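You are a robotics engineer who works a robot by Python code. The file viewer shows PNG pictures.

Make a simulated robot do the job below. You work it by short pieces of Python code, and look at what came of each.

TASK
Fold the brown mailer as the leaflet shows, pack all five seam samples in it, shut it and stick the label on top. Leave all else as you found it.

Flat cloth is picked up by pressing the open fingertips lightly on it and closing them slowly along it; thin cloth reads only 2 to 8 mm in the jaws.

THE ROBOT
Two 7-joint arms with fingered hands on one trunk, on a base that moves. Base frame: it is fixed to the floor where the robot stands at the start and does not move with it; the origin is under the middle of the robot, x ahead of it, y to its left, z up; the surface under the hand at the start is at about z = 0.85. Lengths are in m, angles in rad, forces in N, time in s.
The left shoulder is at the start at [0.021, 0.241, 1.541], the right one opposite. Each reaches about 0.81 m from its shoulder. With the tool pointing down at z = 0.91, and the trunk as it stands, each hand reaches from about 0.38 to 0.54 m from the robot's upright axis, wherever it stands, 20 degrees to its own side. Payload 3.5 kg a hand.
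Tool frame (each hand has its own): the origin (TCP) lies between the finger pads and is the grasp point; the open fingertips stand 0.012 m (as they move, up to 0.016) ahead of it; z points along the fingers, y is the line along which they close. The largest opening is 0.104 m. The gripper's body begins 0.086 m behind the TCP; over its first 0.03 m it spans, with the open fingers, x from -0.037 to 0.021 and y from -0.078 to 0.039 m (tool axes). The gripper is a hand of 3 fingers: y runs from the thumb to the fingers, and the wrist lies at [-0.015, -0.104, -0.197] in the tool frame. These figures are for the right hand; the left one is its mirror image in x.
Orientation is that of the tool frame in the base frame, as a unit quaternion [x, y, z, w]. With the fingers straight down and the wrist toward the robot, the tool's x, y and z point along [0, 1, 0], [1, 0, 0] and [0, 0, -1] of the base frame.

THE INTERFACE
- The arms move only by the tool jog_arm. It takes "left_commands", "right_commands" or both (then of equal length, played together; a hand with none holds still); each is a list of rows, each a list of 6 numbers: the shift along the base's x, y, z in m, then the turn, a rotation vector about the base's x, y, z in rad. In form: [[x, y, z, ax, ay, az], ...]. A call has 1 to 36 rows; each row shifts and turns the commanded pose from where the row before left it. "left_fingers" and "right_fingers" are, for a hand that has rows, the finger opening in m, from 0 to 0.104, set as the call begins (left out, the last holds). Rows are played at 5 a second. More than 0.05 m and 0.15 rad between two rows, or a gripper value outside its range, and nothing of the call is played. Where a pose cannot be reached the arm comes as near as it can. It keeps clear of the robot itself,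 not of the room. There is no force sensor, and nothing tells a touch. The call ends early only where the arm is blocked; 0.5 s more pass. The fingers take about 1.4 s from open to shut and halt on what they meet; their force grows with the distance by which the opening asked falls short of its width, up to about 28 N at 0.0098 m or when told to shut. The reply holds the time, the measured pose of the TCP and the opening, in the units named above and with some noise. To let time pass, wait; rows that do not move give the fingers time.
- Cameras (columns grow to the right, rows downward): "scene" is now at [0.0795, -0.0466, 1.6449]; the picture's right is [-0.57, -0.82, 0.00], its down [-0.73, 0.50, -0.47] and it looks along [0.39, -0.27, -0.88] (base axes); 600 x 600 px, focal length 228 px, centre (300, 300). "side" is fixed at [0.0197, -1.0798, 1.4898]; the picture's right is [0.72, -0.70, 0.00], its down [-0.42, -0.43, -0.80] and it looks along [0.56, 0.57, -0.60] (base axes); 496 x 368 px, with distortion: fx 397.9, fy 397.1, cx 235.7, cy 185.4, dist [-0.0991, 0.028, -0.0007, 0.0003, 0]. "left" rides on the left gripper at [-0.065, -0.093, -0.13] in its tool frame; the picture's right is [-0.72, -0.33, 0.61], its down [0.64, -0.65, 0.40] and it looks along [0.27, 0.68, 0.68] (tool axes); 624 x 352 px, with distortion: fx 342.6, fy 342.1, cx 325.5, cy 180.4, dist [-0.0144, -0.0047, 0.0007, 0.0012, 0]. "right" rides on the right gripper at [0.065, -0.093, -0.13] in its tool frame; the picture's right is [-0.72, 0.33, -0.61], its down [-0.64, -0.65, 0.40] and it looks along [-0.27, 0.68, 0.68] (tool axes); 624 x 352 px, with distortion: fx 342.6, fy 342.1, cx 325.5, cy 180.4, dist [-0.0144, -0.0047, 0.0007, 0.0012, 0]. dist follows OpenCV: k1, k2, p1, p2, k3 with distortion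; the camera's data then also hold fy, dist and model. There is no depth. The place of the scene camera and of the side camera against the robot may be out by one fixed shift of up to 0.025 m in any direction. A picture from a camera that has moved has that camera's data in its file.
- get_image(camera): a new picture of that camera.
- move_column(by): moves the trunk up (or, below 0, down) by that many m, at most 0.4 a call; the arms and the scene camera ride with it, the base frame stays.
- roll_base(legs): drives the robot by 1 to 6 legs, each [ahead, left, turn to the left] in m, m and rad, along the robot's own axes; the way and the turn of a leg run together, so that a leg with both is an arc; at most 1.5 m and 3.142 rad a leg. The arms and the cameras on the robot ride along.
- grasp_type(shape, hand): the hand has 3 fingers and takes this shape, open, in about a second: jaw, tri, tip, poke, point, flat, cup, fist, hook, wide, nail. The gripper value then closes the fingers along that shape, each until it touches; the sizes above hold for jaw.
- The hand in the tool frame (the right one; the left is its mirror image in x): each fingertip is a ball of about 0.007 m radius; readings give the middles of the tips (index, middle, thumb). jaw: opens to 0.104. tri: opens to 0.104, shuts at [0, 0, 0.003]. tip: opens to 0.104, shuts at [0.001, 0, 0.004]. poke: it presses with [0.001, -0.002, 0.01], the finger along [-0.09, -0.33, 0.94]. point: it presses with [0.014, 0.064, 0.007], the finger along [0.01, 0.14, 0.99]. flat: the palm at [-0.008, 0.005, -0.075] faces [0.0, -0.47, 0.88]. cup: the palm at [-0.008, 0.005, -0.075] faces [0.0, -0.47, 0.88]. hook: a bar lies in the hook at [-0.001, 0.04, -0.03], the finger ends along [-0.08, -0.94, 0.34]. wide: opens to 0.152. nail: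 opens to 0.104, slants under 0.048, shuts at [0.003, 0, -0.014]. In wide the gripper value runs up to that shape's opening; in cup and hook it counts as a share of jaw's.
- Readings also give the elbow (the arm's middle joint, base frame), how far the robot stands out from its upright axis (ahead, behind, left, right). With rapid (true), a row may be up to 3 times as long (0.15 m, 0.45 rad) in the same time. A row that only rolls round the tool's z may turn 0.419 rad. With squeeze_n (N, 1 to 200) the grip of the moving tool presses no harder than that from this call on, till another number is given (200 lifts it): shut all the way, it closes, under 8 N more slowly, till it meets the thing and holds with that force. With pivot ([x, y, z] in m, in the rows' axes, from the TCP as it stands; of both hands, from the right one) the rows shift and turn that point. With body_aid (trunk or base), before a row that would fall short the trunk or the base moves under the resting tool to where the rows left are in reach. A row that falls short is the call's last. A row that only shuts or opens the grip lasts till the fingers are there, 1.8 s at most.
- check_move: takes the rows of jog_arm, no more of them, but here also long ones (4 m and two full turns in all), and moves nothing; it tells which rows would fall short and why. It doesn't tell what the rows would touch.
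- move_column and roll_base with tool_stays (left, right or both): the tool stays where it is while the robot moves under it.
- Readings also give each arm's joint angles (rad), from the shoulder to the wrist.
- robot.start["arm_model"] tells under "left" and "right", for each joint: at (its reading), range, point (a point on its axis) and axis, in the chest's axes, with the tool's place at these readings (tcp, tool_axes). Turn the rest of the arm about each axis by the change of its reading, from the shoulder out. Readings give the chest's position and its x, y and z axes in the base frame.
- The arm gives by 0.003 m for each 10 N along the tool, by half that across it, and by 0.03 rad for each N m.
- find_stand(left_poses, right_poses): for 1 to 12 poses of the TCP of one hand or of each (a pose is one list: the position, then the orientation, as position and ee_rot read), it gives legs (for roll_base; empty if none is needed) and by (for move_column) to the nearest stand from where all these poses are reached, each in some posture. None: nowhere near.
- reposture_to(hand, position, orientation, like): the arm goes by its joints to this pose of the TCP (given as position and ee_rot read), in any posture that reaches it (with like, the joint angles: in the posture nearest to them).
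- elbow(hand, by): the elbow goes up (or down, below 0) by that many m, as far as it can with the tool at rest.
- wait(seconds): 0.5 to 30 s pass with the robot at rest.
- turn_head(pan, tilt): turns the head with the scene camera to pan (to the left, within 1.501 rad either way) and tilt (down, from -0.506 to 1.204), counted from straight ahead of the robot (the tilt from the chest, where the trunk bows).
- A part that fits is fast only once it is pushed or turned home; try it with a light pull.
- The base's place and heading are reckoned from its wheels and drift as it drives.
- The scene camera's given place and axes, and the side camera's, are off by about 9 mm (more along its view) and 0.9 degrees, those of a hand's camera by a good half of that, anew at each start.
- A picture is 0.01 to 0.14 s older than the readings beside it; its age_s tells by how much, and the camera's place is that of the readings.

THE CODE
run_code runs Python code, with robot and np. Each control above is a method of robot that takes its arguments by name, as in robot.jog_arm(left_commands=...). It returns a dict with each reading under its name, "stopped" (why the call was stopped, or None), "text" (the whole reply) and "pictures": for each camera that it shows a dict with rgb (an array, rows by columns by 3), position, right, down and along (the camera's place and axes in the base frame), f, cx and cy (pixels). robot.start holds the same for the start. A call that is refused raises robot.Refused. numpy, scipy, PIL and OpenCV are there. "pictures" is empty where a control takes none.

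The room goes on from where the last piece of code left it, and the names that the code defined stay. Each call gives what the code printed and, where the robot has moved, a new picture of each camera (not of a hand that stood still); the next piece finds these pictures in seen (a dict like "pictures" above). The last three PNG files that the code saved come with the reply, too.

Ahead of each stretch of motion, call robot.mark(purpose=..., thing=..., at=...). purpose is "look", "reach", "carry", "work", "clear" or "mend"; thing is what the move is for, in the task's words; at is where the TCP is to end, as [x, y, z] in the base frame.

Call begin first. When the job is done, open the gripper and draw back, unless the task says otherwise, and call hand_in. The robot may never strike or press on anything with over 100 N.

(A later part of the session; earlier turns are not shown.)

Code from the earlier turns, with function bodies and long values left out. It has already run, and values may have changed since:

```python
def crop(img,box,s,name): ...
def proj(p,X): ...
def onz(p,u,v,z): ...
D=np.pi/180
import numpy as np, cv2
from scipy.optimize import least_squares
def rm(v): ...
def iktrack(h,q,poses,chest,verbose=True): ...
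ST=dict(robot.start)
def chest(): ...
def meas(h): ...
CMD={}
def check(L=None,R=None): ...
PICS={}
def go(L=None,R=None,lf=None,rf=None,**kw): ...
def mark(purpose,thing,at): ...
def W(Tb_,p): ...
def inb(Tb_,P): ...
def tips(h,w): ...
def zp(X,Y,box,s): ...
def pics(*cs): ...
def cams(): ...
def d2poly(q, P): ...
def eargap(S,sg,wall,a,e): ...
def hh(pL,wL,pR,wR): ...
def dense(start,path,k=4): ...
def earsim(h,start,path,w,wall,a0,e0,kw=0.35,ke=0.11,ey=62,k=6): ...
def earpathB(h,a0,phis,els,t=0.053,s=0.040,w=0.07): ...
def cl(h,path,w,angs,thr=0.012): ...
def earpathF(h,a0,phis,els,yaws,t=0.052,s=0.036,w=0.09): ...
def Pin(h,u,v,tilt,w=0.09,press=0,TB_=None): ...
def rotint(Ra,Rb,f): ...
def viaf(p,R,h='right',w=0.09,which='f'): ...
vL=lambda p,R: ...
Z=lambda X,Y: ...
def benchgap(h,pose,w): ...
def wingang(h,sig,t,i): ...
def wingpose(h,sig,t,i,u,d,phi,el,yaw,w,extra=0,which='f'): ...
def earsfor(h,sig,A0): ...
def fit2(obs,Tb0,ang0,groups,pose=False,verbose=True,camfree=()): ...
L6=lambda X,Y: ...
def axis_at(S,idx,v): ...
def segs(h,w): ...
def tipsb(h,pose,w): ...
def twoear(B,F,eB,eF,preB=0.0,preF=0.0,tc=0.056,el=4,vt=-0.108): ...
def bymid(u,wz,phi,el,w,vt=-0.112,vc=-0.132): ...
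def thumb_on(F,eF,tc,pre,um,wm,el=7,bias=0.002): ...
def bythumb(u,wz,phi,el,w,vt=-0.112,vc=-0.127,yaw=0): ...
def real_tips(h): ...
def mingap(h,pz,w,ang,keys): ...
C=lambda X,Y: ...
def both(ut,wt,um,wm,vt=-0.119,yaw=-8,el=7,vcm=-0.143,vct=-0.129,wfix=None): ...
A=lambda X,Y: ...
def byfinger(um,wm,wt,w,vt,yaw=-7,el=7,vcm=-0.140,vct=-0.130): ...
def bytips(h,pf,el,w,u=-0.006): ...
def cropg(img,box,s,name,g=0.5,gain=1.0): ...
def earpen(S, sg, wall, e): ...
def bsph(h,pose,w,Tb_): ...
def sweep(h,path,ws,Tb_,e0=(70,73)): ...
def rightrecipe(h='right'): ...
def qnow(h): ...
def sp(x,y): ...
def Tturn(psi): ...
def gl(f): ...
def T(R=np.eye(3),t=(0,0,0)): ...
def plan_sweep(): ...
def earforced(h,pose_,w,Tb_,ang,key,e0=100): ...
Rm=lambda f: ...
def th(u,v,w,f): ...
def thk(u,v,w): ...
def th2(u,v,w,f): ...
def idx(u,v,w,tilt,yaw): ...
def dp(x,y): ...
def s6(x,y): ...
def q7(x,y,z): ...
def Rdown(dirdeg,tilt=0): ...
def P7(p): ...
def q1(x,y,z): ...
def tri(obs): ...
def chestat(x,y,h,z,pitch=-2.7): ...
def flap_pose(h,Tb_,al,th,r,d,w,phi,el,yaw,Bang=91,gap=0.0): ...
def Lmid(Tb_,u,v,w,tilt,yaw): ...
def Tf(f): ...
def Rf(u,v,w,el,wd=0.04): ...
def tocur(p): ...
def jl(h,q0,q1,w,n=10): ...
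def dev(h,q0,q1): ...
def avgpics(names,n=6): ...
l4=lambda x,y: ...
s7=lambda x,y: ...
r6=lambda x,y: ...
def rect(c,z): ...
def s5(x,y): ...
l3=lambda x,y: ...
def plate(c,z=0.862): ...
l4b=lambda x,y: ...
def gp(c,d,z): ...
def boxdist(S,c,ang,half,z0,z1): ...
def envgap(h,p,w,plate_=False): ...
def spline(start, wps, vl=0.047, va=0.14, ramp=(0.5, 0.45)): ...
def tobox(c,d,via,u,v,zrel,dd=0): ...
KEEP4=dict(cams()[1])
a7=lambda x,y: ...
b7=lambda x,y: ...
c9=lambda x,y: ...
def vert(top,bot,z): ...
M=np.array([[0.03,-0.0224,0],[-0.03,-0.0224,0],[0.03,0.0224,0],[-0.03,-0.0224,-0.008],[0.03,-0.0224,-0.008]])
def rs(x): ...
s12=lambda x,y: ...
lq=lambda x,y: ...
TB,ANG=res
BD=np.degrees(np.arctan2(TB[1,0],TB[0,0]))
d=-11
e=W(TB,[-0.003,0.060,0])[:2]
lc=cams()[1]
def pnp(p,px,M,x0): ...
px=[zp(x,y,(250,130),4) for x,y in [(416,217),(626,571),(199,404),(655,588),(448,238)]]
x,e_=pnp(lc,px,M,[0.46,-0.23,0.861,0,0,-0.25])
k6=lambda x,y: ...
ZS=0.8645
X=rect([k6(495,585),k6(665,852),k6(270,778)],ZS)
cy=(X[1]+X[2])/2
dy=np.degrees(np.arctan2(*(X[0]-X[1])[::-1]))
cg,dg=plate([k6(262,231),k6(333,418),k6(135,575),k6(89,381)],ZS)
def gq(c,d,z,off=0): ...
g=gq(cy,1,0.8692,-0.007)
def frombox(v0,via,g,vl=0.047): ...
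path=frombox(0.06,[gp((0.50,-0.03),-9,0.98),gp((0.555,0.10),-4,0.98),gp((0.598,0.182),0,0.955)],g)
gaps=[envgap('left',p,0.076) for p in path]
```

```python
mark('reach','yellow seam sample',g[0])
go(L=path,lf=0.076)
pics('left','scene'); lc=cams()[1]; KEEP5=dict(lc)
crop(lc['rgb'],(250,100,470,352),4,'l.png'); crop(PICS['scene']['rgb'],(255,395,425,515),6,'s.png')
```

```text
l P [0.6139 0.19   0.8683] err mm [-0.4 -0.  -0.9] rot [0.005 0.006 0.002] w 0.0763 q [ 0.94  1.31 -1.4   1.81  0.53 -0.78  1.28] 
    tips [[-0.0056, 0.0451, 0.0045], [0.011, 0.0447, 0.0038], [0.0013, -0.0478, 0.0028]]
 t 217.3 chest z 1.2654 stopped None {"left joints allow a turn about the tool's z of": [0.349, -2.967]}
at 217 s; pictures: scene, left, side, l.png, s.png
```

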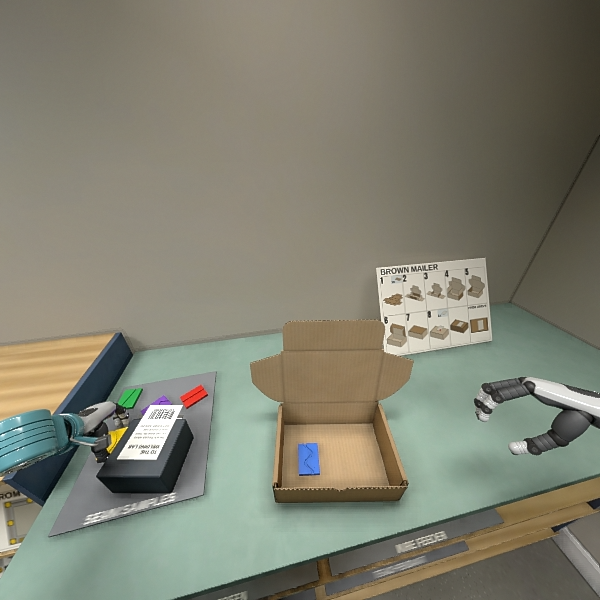

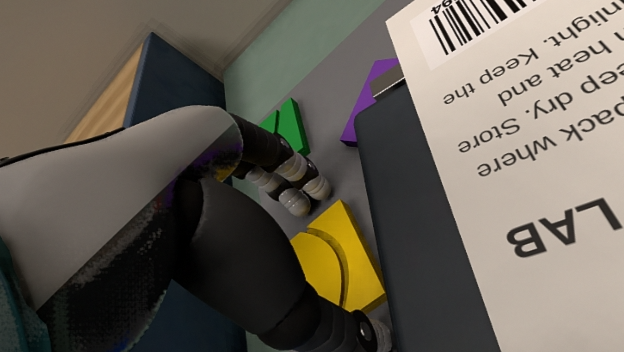

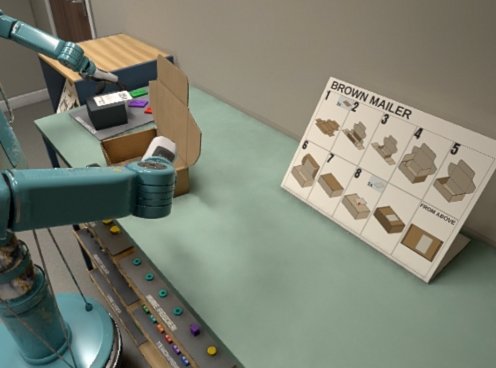

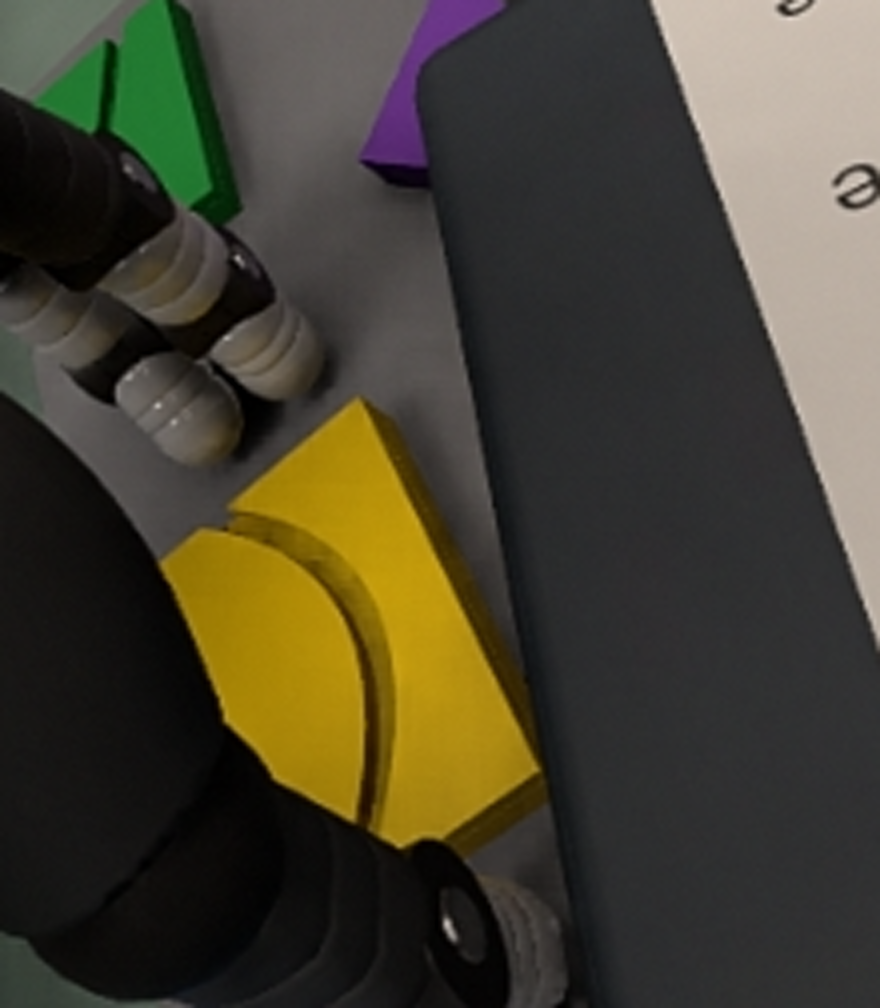

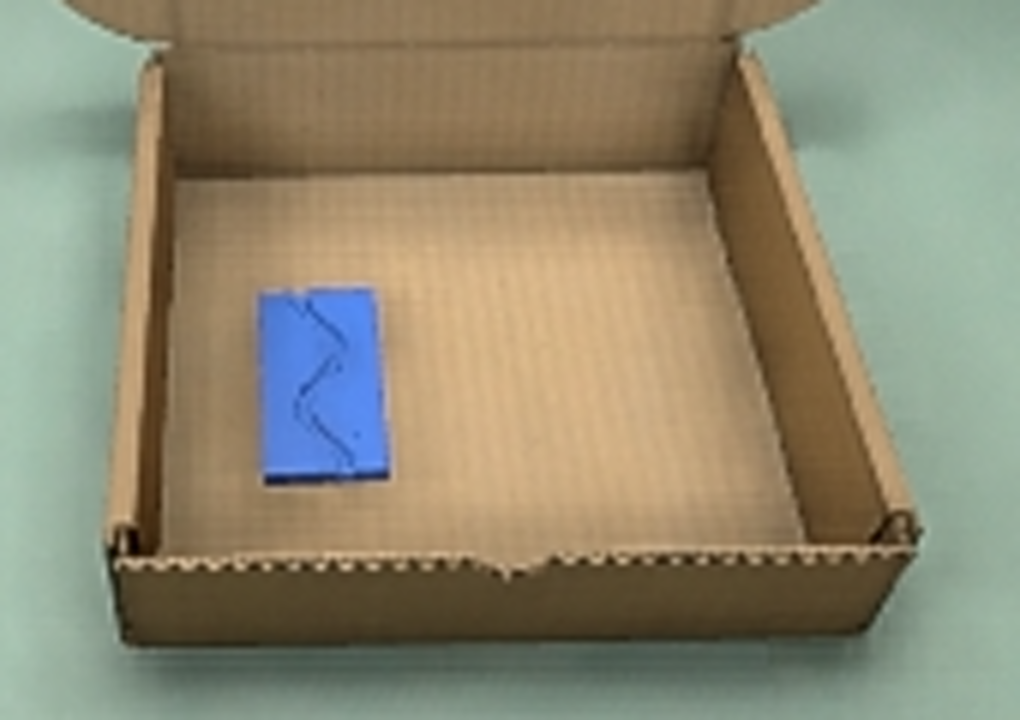

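```python
X=rect([(lc,zp(x,y,(250,100),4)) for x,y in [(362,396),(540,770)]],ZS); print(X.round(4),X.mean(0),np.linalg.norm(X[0]-X[1]))
def lagged(start,path,tau=0.2):
    P=start[0].copy(); R=start[1].copy(); out=[]; a=start
    for b in list(path)+[path[-1]]*3:
        for t in (0.25,0.5,0.75,1):
            Pc=a[0]+(b[0]-a[0])*t; Rc=rotint(a[1],b[1],t); k=1-np.exp(-0.05/tau)
            P=P+(Pc-P)*k; R=rotint(R,Rc,k); out.append((P.copy(),R))
        a=b
    return out
def mingaps(path,w,pl_=True,h='left'):
    a=[envgap(h,p,w,pl_) for p in dense(CMD[h],path,2)]; b=[envgap(h,p,w,pl_) for p in lagged(CMD[h],path)]
    return min(a,key=lambda x:x[1]),min(b,key=lambda x:x[1])
def carry(start,via,u,v,zrel,dd=0,vl=0.085):
    e=lambda dv: W(TB,[u,v+dv,0])[:2]
    wp=[(start[0]+[0,0,0.04],start[1])]+via+[gp(e(0.07),BD+dd,0.982),gp(e(0.012),BD+dd,0.945),gp(e(0),BD+dd,0.895),gp(e(0),BD+dd,zrel+0.012)]
    return spline(start,wp,vl=vl,va=0.3,ramp=(0.3,0.35))+[gp(e(0),BD+dd,zrel)]
g2=gq(cy,0,0.8688,-0.007)
path=carry(g2,[gp((0.606,0.192),0,0.962),gp((0.575,0.14),-2,0.992),gp((0.505,-0.02),-8,0.992)],-0.003,-0.007,0.8672)
print(len(path),np.round([np.linalg.norm(b[0]-a[0]) for a,b in zip([g2]+path,path)],3),mingaps(path,0.06))
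if abs(X.mean(0)[0]-g2[0][0])<0.004:
    go(L=[g2],lf=0.0,squeeze_n=2.5)
    pics('left'); lc=cams()[1]; crop(lc['rgb'],(250,130,470,352),4,'l.png')
    print(check(L=path))
```

```text
[[0.6446 0.1765]
 [0.5838 0.1764]] [0.61420555 0.17643028] 0.06078206648343777
11 [0.025 0.063 0.078 0.084 0.084 0.084 0.084 0.083 0.059 0.029 0.012] (('B', 20), ('disp', 5))
 l P [0.6131 0.1908 0.8695] err mm [-1.1  0.8  0.7] rot [0.004 0.007 0.006] w 0.0662 q [ 0.94  1.31 -1.41  1.81  0.54 -0.76  1.26] 
    tips [[-0.0054, 0.039, 0.003], [0.0111, 0.0391, 0.0016], [-0.0003, -0.0439, 0.0031]]
 t 218.0 chest z 1.2654 stopped None {"left joints allow a turn about the tool's z of": [0.349, -2.967]}
check(11 rows/1): every row is in reach
True
at 218 s; pictures: scene, left, side, l.png
```

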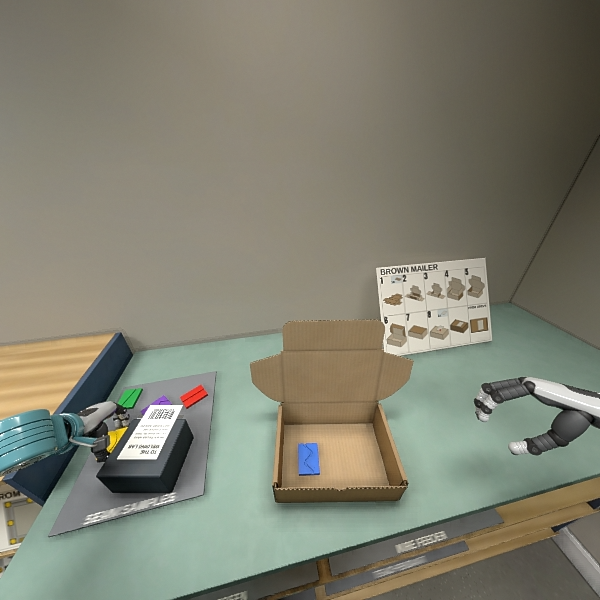

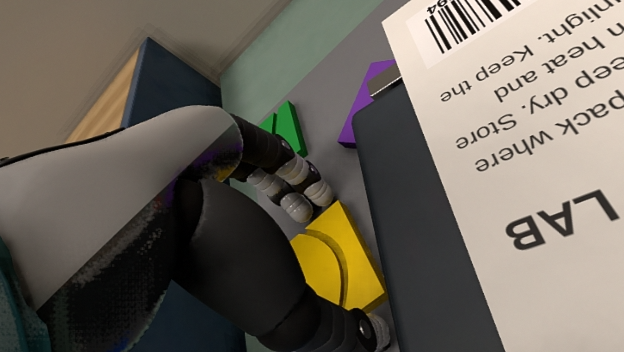

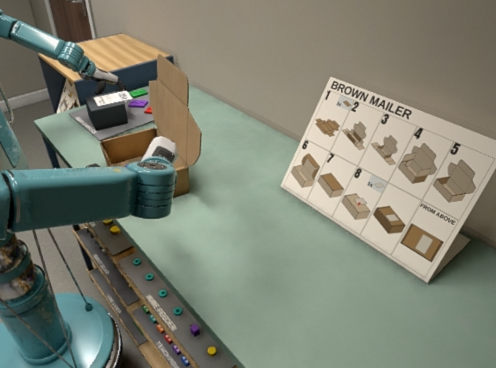

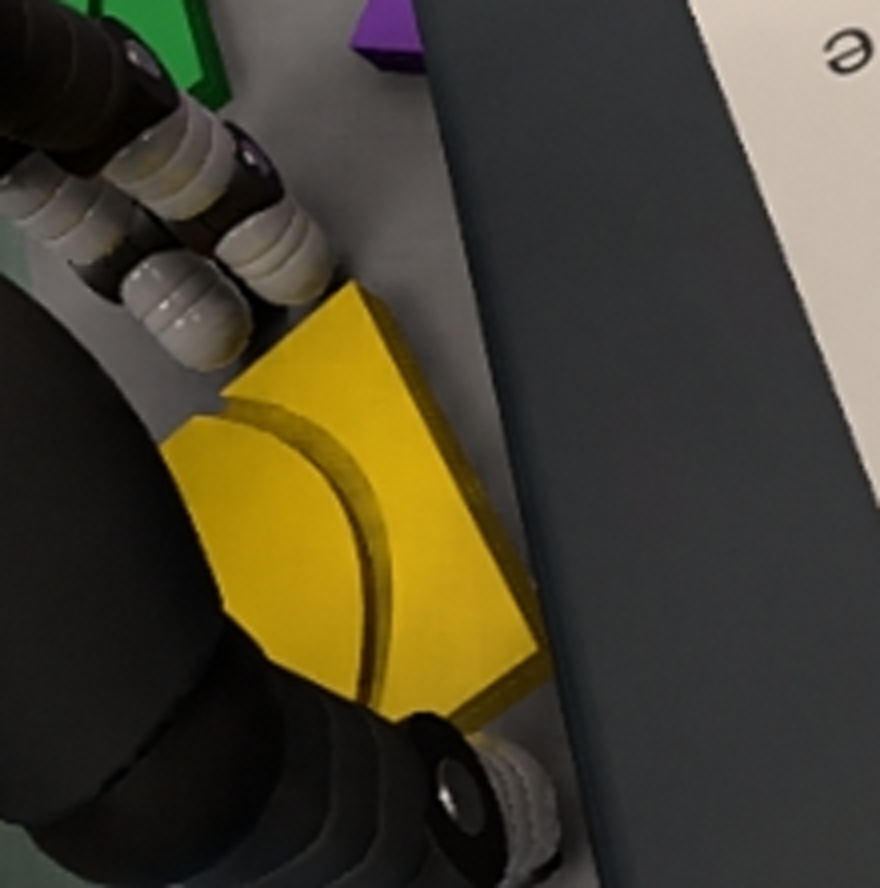

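```python
g2=gq(cy,0,0.8702,-0.007)
go(L=[g2,g2],lf=0.0,squeeze_n=3)
pics('left'); lc=cams()[1]; crop(lc['rgb'],(250,130,470,352),4,'l.png')
```

```text
l P [0.6143 0.1892 0.8696] err mm [ 0.1 -0.8 -0.6] rot [-0.     0.003  0.003] w 0.0566 q [ 0.94  1.31 -1.4   1.81  0.54 -0.76  1.26] 
    tips [[-0.0057, 0.0335, 0.0044], [0.0115, 0.033, 0.0038], [0.0014, -0.0394, 0.0031]]
 t 218.9 chest z 1.2653 stopped None {"left joints allow a turn about the tool's z of": [0.349, -2.967]}
at 219 s; pictures: scene, left, side, l.png
```

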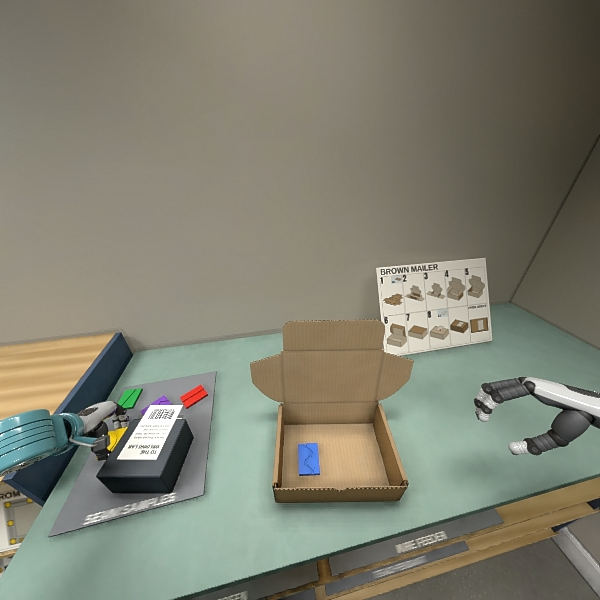

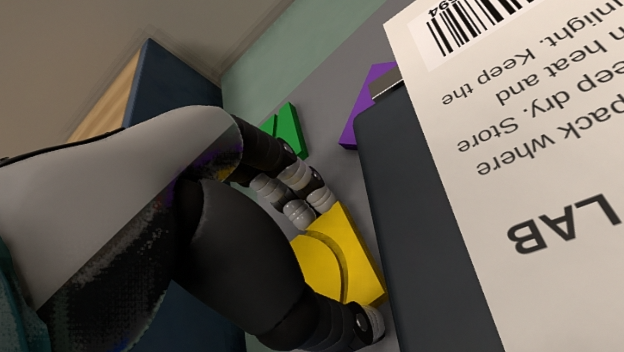

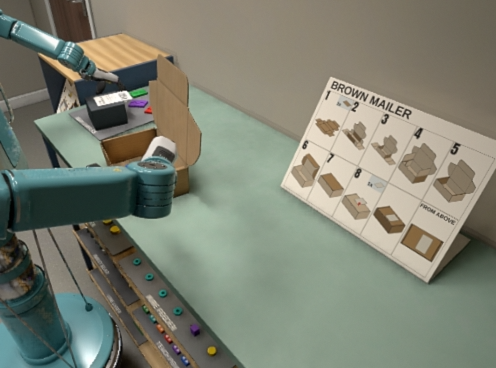

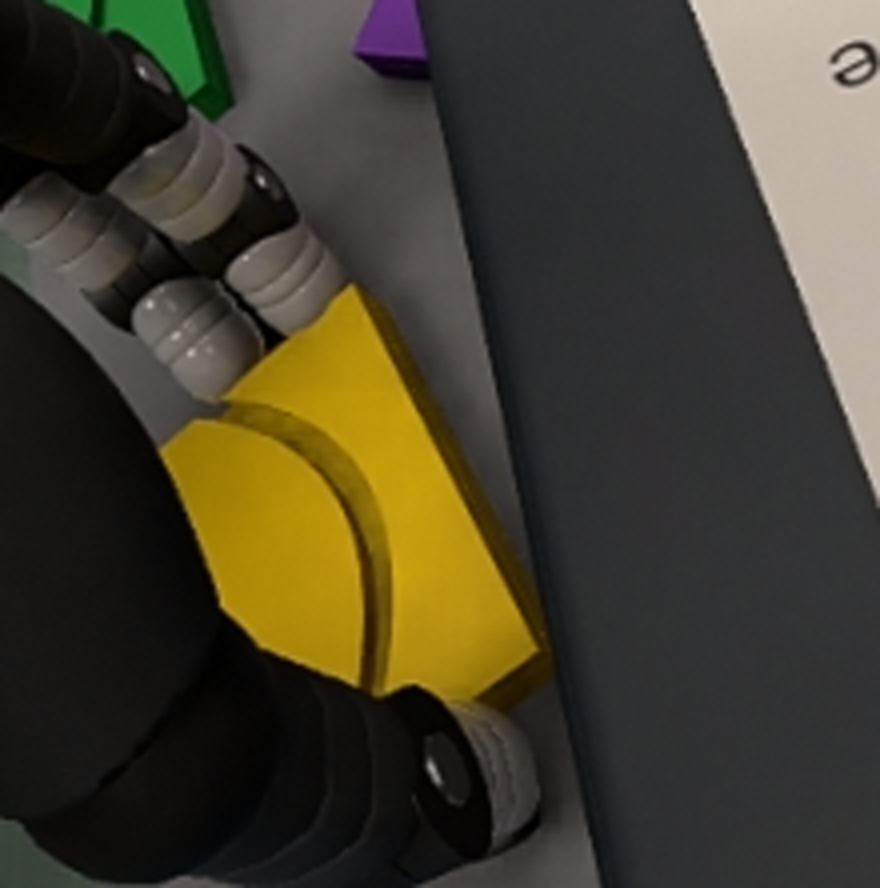

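```python
g2=CMD['left']
for via,vl in [([gp((0.612,0.190),0,0.955),gp((0.590,0.165),-1,0.995),gp((0.505,-0.02),-8,1.0)],0.07),
           ([gp((0.612,0.190),0,0.96),gp((0.595,0.170),-1,0.995),gp((0.505,-0.02),-8,1.0)],0.06),
           ([gp((0.613,0.190),0,0.955),gp((0.598,0.172),-1,0.992),gp((0.555,0.08),-4,1.002),gp((0.505,-0.04),-8,1.0)],0.048)]:
    path=carry(g2,via,u=-0.003,v=-0.007,zrel=0.8672,vl=vl)
    print(len(path),mingaps(path,0.057))
    st=[np.linalg.norm(b[0]-a[0]) for a,b in zip([g2]+path,path)]; print(np.round(st,3))
    print([envgap('left',p,0.057,True) for p in path])
print(W(TB,[-0.003,-0.007,0]), TB)
import dis
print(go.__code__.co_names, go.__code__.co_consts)
```

```text
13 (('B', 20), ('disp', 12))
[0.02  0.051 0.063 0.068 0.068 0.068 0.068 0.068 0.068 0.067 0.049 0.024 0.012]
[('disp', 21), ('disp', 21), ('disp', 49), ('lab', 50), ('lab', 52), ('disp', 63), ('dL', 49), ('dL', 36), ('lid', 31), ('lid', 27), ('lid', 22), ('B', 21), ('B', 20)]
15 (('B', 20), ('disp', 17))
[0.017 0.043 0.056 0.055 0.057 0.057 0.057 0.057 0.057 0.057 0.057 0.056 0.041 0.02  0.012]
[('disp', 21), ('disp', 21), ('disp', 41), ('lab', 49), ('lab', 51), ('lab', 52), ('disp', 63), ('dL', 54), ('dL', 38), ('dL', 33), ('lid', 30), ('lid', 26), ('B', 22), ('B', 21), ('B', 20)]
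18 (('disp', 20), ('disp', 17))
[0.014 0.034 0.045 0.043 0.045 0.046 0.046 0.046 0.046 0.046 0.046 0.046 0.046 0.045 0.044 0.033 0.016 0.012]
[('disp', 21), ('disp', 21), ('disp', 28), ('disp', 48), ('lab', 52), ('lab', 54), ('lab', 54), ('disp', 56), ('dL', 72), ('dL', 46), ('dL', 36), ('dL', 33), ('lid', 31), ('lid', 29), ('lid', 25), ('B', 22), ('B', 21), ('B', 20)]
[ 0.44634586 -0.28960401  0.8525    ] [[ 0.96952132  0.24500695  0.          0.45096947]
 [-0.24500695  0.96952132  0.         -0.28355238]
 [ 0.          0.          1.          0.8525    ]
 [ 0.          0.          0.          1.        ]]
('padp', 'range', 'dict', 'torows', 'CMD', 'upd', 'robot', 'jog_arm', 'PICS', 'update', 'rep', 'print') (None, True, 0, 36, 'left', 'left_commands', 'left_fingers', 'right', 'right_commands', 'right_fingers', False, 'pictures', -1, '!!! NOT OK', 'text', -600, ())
at 219 s; pictures: none, as the robot has not moved
```

```python
ok=check(L=path); print(ok)
if ok:
    mark('carry','yellow seam sample',path[-1][0])
    print(go(L=path))
    print(ST['left_position'],ST['left_width'])
```

```text
check(18 rows/1): every row is in reach
True
 l P [ 0.4443 -0.2897  0.8651] err mm [-2.  -0.1 -2.1] rot [0.003 0.002 0.001] w 0.0559 q [ 1.07  0.01 -1.63  1.56  0.34 -1.54  1.63] 
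    tips [[-0.0057, 0.0335, 0.0044], [0.0115, 0.033, 0.0038], [0.001, -0.0382, 0.0024]]
 t 222.9 chest z 1.2667 stopped None {"left joints allow a turn about the tool's z of": [1.222, -0.873]}
True
[0.4443, -0.2897, 0.8651] 0.0559
at 223 s; pictures: scene, left, side
```

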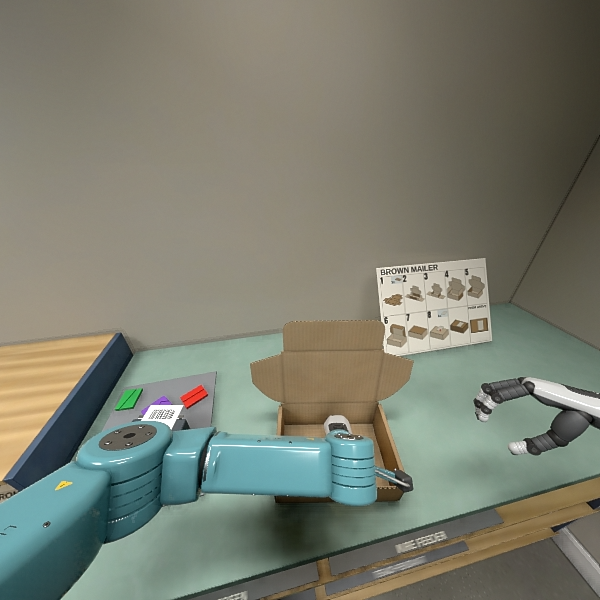

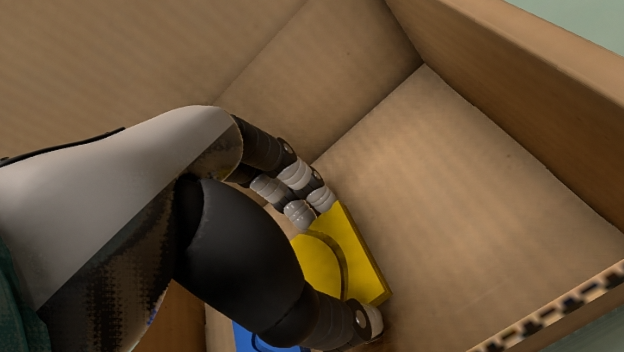

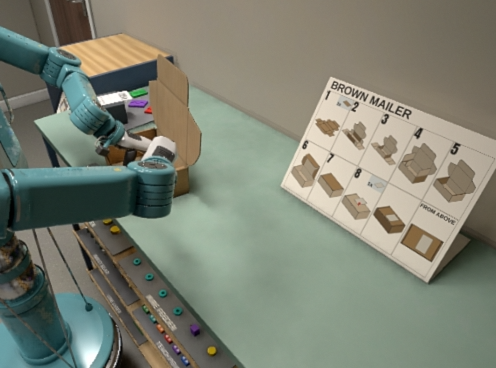

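```python
print(cg,dg)
g3=gq(cg,-6.8,0.8702,0.0)
hov=(g3[0]+[0,0,0.035],g3[1])
def frombox2(v0,via,hov,vl=0.047):
    wp=[gp(W(TB,[-0.003,v0,0]),BD,0.90),gp(W(TB,[-0.004,v0+0.012,0]),BD,0.945),gp(W(TB,[-0.006,v0+0.06,0]),BD,0.975)]+via+[hov]
    return [CMD['left']]+spline(CMD['left'],wp,vl=vl)
via=[gp((0.51,-0.06),-10,0.985),gp((0.62,0.095),-8,0.985),gp((0.715,0.185),-7,0.955)]
path=frombox2(-0.007,via,hov)
print(len(path),mingaps(path,0.076,False))
print([envgap('left',p,0.076,False) for p in path])
print(envgap('left',g3,0.076,False))
print(check(L=path+[g3]))
print(iktrack('left',qnow('left'),path+[g3],chest(),True) is None)
```

```text
[0.73675843 0.20102749] -6.7696328416886775
18 (('B', 16), ('B', 16))
[('B', 16), ('B', 18), ('lid', 22), ('lid', 27), ('lid', 30), ('dL', 30), ('dL', 30), ('dL', 35), ('dL', 60), ('disp', 47), ('lab', 39), ('lab', 40), ('lab', 40), ('disp', 38), ('disp', 45), ('disp', 73), ('disp', 86), ('disp', 87)]
('disp', 53)
check(19 rows/1): every row is in reach
True
l [ 0.96  0.01 -1.51  1.57  0.23 -1.58  1.52] err 0.000 0.00 elb [ 0.27  0.22 -0.17] wr [ 0.31 -0.06 -0.18]
l [ 0.89  0.   -1.38  1.62  0.16 -1.65  1.41] err 0.000 0.00 elb [ 0.26  0.21 -0.19] wr [ 0.3  -0.06 -0.15]
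l [ 0.87 -0.01 -1.27  1.71  0.13 -1.76  1.3 ] err 0.000 0.00 elb [ 0.26  0.21 -0.19] wr [ 0.3  -0.06 -0.12]
l [ 0.86  0.04 -1.17  1.85  0.14 -1.87  1.22] err 0.000 0.00 elb [ 0.26  0.23 -0.19] wr [ 0.3  -0.03 -0.08]
l [ 0.83  0.15 -1.1   2.    0.16 -1.92  1.17] err 0.000 0.00 elb [ 0.25  0.26 -0.19] wr [ 0.29  0.01 -0.07]
l [ 0.8   0.27 -1.04  2.12  0.2  -1.93  1.14] err 0.000 0.00 elb [ 0.24  0.3  -0.2 ] wr [ 0.29  0.05 -0.06]
l [ 0.76  0.4  -0.96  2.21  0.25 -1.92  1.12] err 0.000 0.00 elb [ 0.23  0.33 -0.2 ] wr [ 0.29  0.1  -0.06]
l [ 0.72  0.53 -0.88  2.27  0.31 -1.87  1.1 ] err 0.000 0.00 elb [ 0.21  0.37 -0.19] wr [ 0.29  0.14 -0.06]
l [ 0.66  0.65 -0.77  2.3   0.37 -1.79  1.05] err 0.000 0.00 elb [ 0.19  0.41 -0.19] wr [ 0.3   0.18 -0.06]
l [ 0.59  0.75 -0.63  2.27  0.44 -1.7   0.96] err 0.000 0.00 elb [ 0.17  0.43 -0.18] wr [ 0.31  0.23 -0.06]
l [ 0.52  0.81 -0.5   2.21  0.51 -1.6   0.86] err 0.000 0.00 elb [ 0.15  0.45 -0.18] wr [ 0.33  0.27 -0.06]
l [ 0.49  0.86 -0.4   2.11  0.57 -1.51  0.75] err 0.000 0.00 elb [ 0.14  0.46 -0.17] wr [ 0.34  0.31 -0.06]
l [ 0.48  0.88 -0.32  1.99  0.63 -1.44  0.64] err 0.000 0.00 elb [ 0.14  0.47 -0.16] wr [ 0.36  0.35 -0.05]
l [ 0.5   0.88 -0.27  1.84  0.68 -1.36  0.51] err 0.000 0.00 elb [ 0.14  0.47 -0.16] wr [ 0.39  0.39 -0.06]
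l [ 0.55  0.86 -0.25  1.66  0.71 -1.29  0.37] err 0.000 0.00 elb [ 0.15  0.46 -0.16] wr [ 0.41  0.42 -0.06]
l [ 0.61  0.81 -0.25  1.44  0.72 -1.2   0.23] err 0.000 0.00 elb [ 0.17  0.45 -0.16] wr [ 0.43  0.46 -0.08]
l [ 0.63  0.76 -0.24  1.3   0.7  -1.11  0.14] err 0.000 0.00 elb [ 0.17  0.44 -0.16] wr [ 0.45  0.47 -0.11]
l [ 0.63  0.73 -0.22  1.23  0.69 -1.05  0.09] err 0.000 0.00 elb [ 0.18  0.44 -0.17] wr [ 0.45  0.47 -0.13]
l [ 0.61  0.68 -0.21  1.14  0.67 -0.97  0.04] err 0.000 0.00 elb [ 0.18  0.43 -0.18] wr [ 0.45  0.47 -0.16]
False
at 223 s; pictures: scene, side
```

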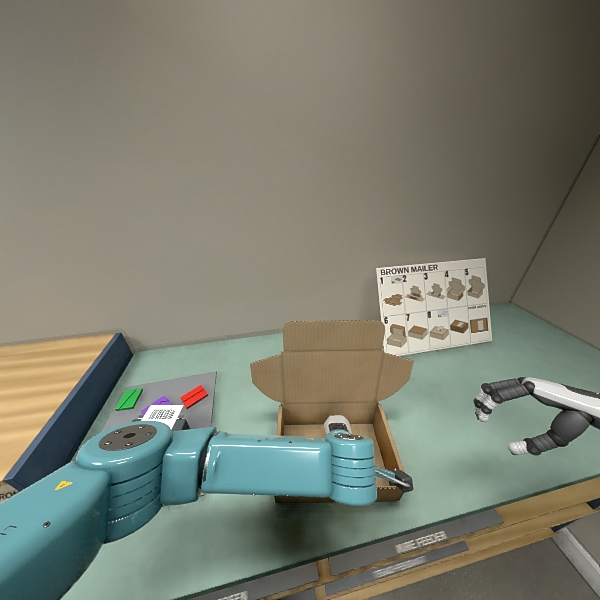

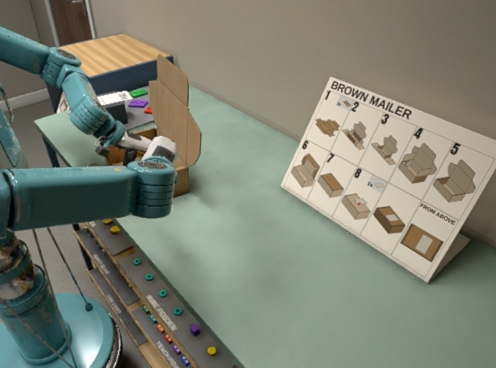

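```python
mark('reach','green seam sample',g3[0])
print(go(L=path,lf=0.076))
c=cams()[1]
KEEP6=avgpics(['left'],3)['left'] if isinstance(avgpics(['left'],1),dict) else avgpics(['left'],3)
print(type(KEEP6))
```

```text
l P [0.736  0.2008 0.9033] err mm [-0.8 -0.2 -1.9] rot [-0.001  0.001  0.005] w 0.0772 q [ 1.11  1.06 -1.3   1.23  1.08 -0.68  0.5 ] 
    tips [[-0.0058, 0.0445, 0.0032], [0.0107, 0.0449, 0.0035], [-0.0005, -0.0454, 0.003]]
 t 227.9 chest z 1.2669 stopped None {"left joints allow a turn about the tool's z of": [0.175, -1.745]}
True
<class 'NoneType'>
at 228 s; pictures: scene, left, side
```

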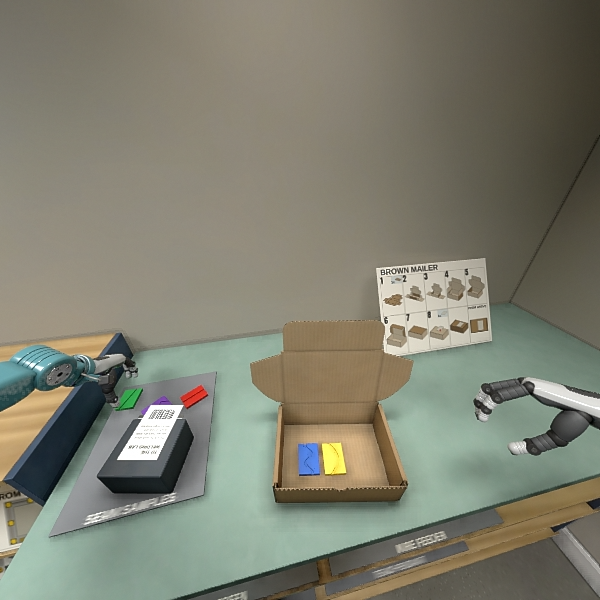

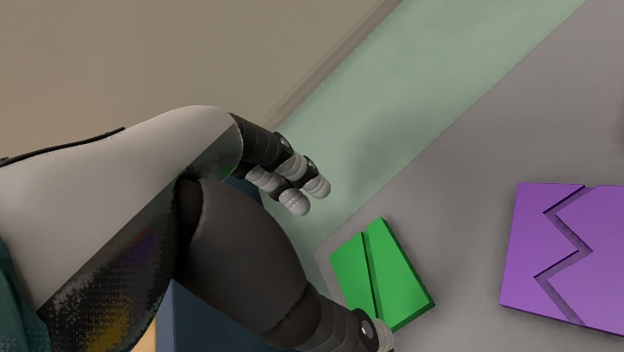

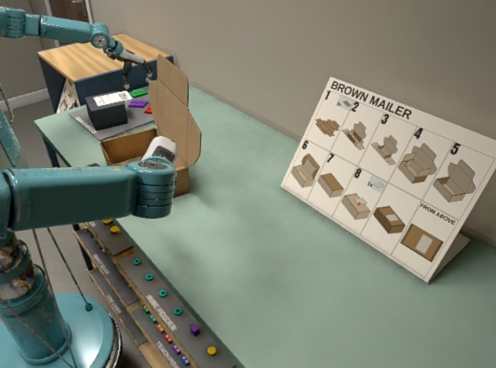

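```python
c=cams()[1]; KEEP6=dict(c)
crop(c['rgb'],(300,170,624,352),4,'g.png')
```

```text
at 228 s; pictures: g.png
```

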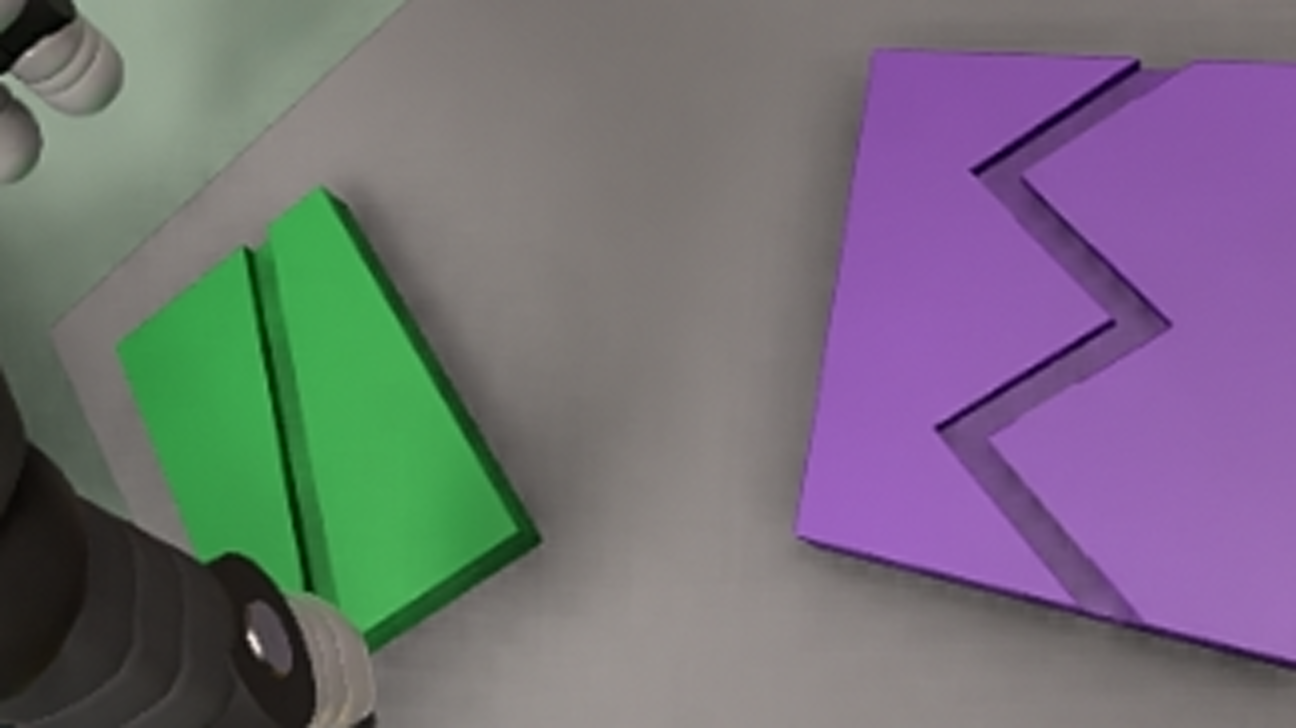

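```python
f=lambda X,Y,z=ZS: onz(c,300+(X+0.5)/4-0.5,170+(Y+0.5)/4-0.5,z)[:2]
for z in (0.8645,0.862):
    a,b,d,e=f(322,186,z),f(117,346,z),f(518,531,z),f(366,630,z)
    print(z,'green',a.round(4),b.round(4),d.round(4),'W',np.linalg.norm(a-b).round(4),'L',np.linalg.norm(a-d).round(4),'ctr',((b+d)/2).round(4),'ang',np.degrees(np.arctan2(*(a-d)[::-1])).round(1),(np.degrees(np.arctan2(*(b-a)[::-1]))-90).round(1))
    a,b,d,e=f(874,48,z),f(796,536,z),f(1296,62,z),f(1296,659,z)
    print('purple',a.round(4),b.round(4),np.linalg.norm(a-b).round(4),np.degrees(np.arctan2(*(a-b)[::-1])).round(1),np.degrees(np.arctan2(*(d-a)[::-1])).round(1),np.degrees(np.arctan2(*(e-b)[::-1])).round(1), 'groove',f(1165,60,z).round(4),f(1110,614,z).round(4))
    print('green groove',f(258,238,z).round(4))
```

```text
0.8645 green [0.7597 0.1766] [0.7653 0.2205] [0.7    0.1844] W 0.0442 L 0.0602 ctr [0.7326 0.2024] ang -7.4 -7.3
purple [0.7159 0.1106] [0.6794 0.1589] 0.0605 -52.9 -143.4 -142.7 groove [0.6921 0.0933] [0.6562 0.1413]
green groove [0.7611 0.19  ]
0.862 green [0.7615 0.1771] [0.7673 0.2216] [0.701 0.185] W 0.0448 L 0.0611 ctr [0.7341 0.2033] ang -7.4 -7.3
purple [0.7171 0.1102] [0.6801 0.1591] 0.0614 -52.9 -143.4 -142.7 groove [0.693  0.0926] [0.6565 0.1413]
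green groove [0.763  0.1907]
at 228 s; pictures: none, as the robot has not moved
```

```python
cg=np.array([0.7332,0.2027]); g3=gq(cg,-7.3,0.8704,0.001)
path=[(g3[0]+[0,0,0.016],g3[1]),(g3[0]+[0,0,0.004],g3[1]),g3]
ok=go(L=path)
if ok and 0.8675<ST['left_position'][2]<0.8712:
    print(go(L=[g3],lf=0.0,squeeze_n=3))
c=cams()[1]; crop(c['rgb'],(230,150,450,352),5,'g.png')
```

```text
l P [0.7339 0.2024 0.8692] err mm [ 0.6 -1.3 -1.2] rot [-0.     0.001  0.004] w 0.0772 q [ 1.07  1.02 -1.34  1.15  1.1  -0.58  0.48] 
    tips [[-0.0058, 0.0445, 0.0032], [0.0107, 0.0449, 0.0035], [-0.0001, -0.0469, 0.0026]]
 t 229.0 chest z 1.2668 stopped None {"left joints allow a turn about the tool's z of": [0.0, -1.571]}
 l P [0.7335 0.2022 0.8693] err mm [ 0.2 -1.5 -1.1] rot [-0.     0.004  0.004] w 0.0637 q [ 1.07  1.02 -1.34  1.15  1.1  -0.58  0.48] 
    tips [[-0.0061, 0.0374, 0.0039], [0.0117, 0.0381, 0.0039], [0.0005, -0.0422, 0.0029]]
 t 229.7 chest z 1.2667 stopped None {"left joints allow a turn about the tool's z of": [0.0, -1.571]}
True
at 230 s; pictures: scene, left, side, g.png
```

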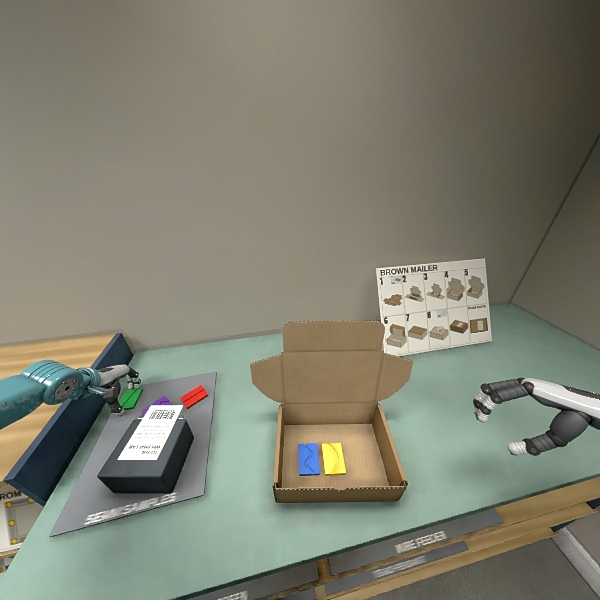

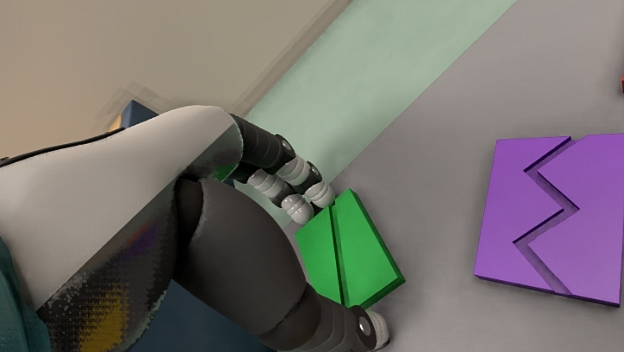

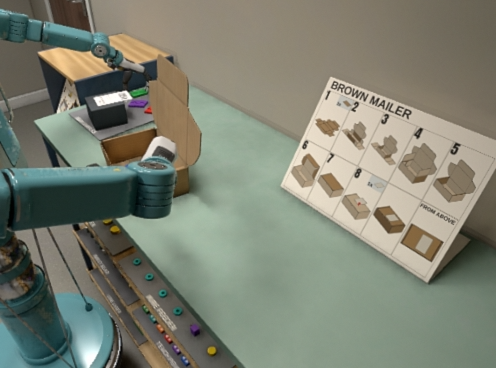

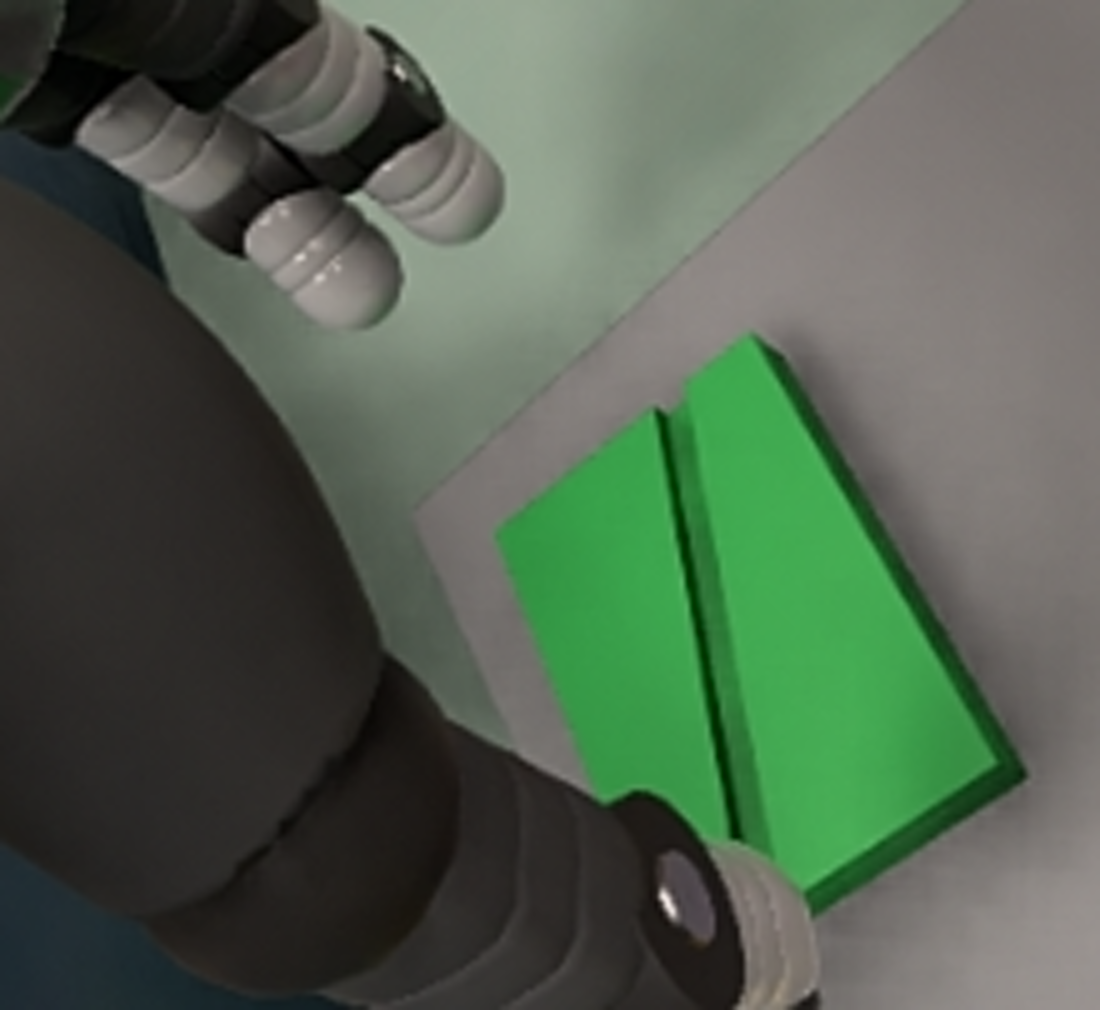

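```python
r=robot.get_image(camera='left'); print(r.keys()); print(r['text'][:900])
c=r['pictures']['left']; KEEP7=dict(c); crop(c['rgb'],(230,150,450,352),5,'g.png')
```

```text
dict_keys(['stopped', 'text', 'taken', 'pictures'])
taken
at 230 s; pictures: g.png
```

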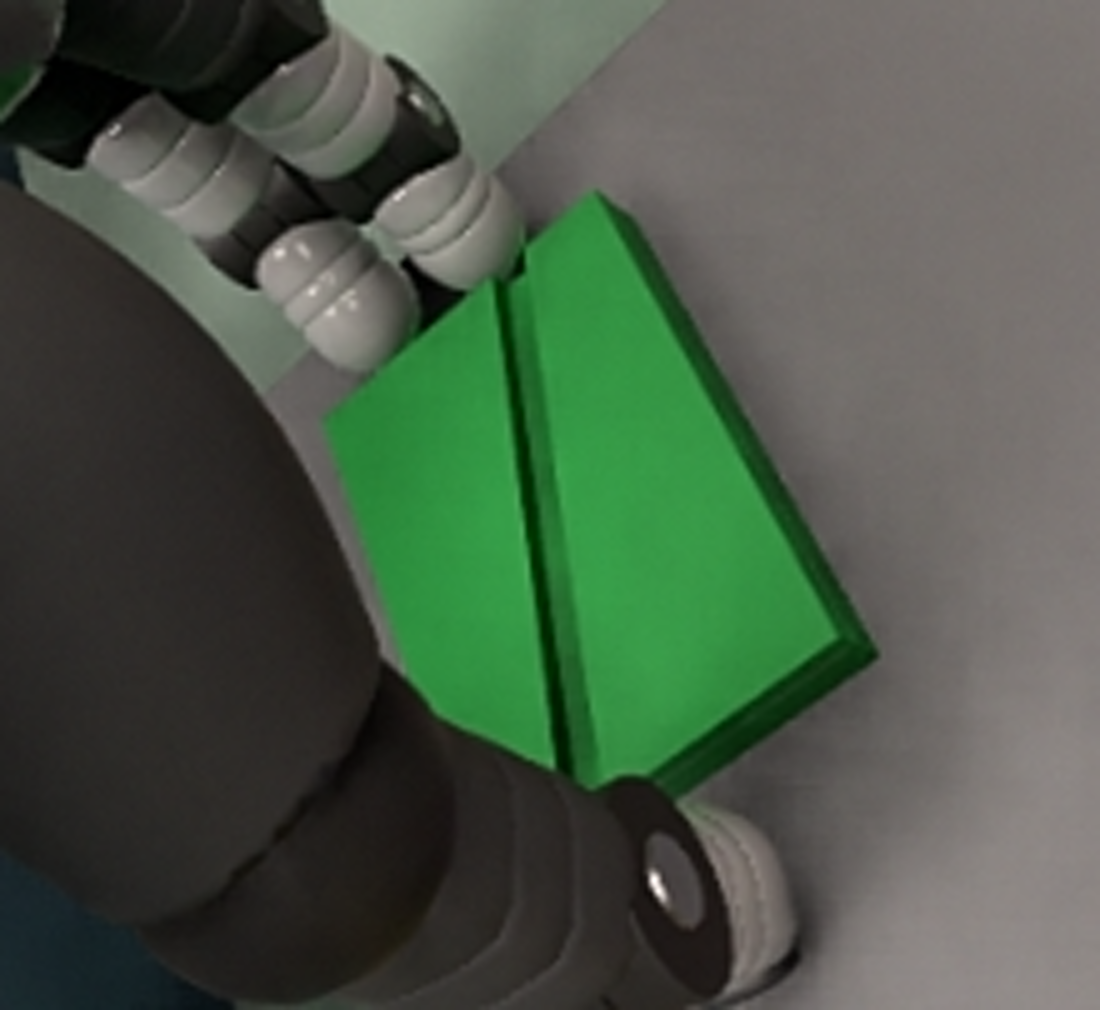

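```python
g3=gq(cg,-7.3,0.8711,0.001)
print(go(L=[g3,g3],lf=0.0,squeeze_n=3))
pics('left'); c=cams()[1]; crop(c['rgb'],(230,150,450,352),5,'g.png')
```

```text
l P [0.7324 0.2028 0.8696] err mm [-0.9 -0.9 -1.5] rot [-0.     0.001  0.004] w 0.0558 q [ 1.07  1.02 -1.34  1.16  1.1  -0.58  0.48] 
    tips [[-0.0065, 0.0337, 0.0042], [0.0107, 0.0332, 0.004], [0.0002, -0.0409, 0.003]]
 t 230.5 chest z 1.2667 stopped None {"left joints allow a turn about the tool's z of": [0.0, -1.571]}
True
at 231 s; pictures: scene, left, side, g.png
```

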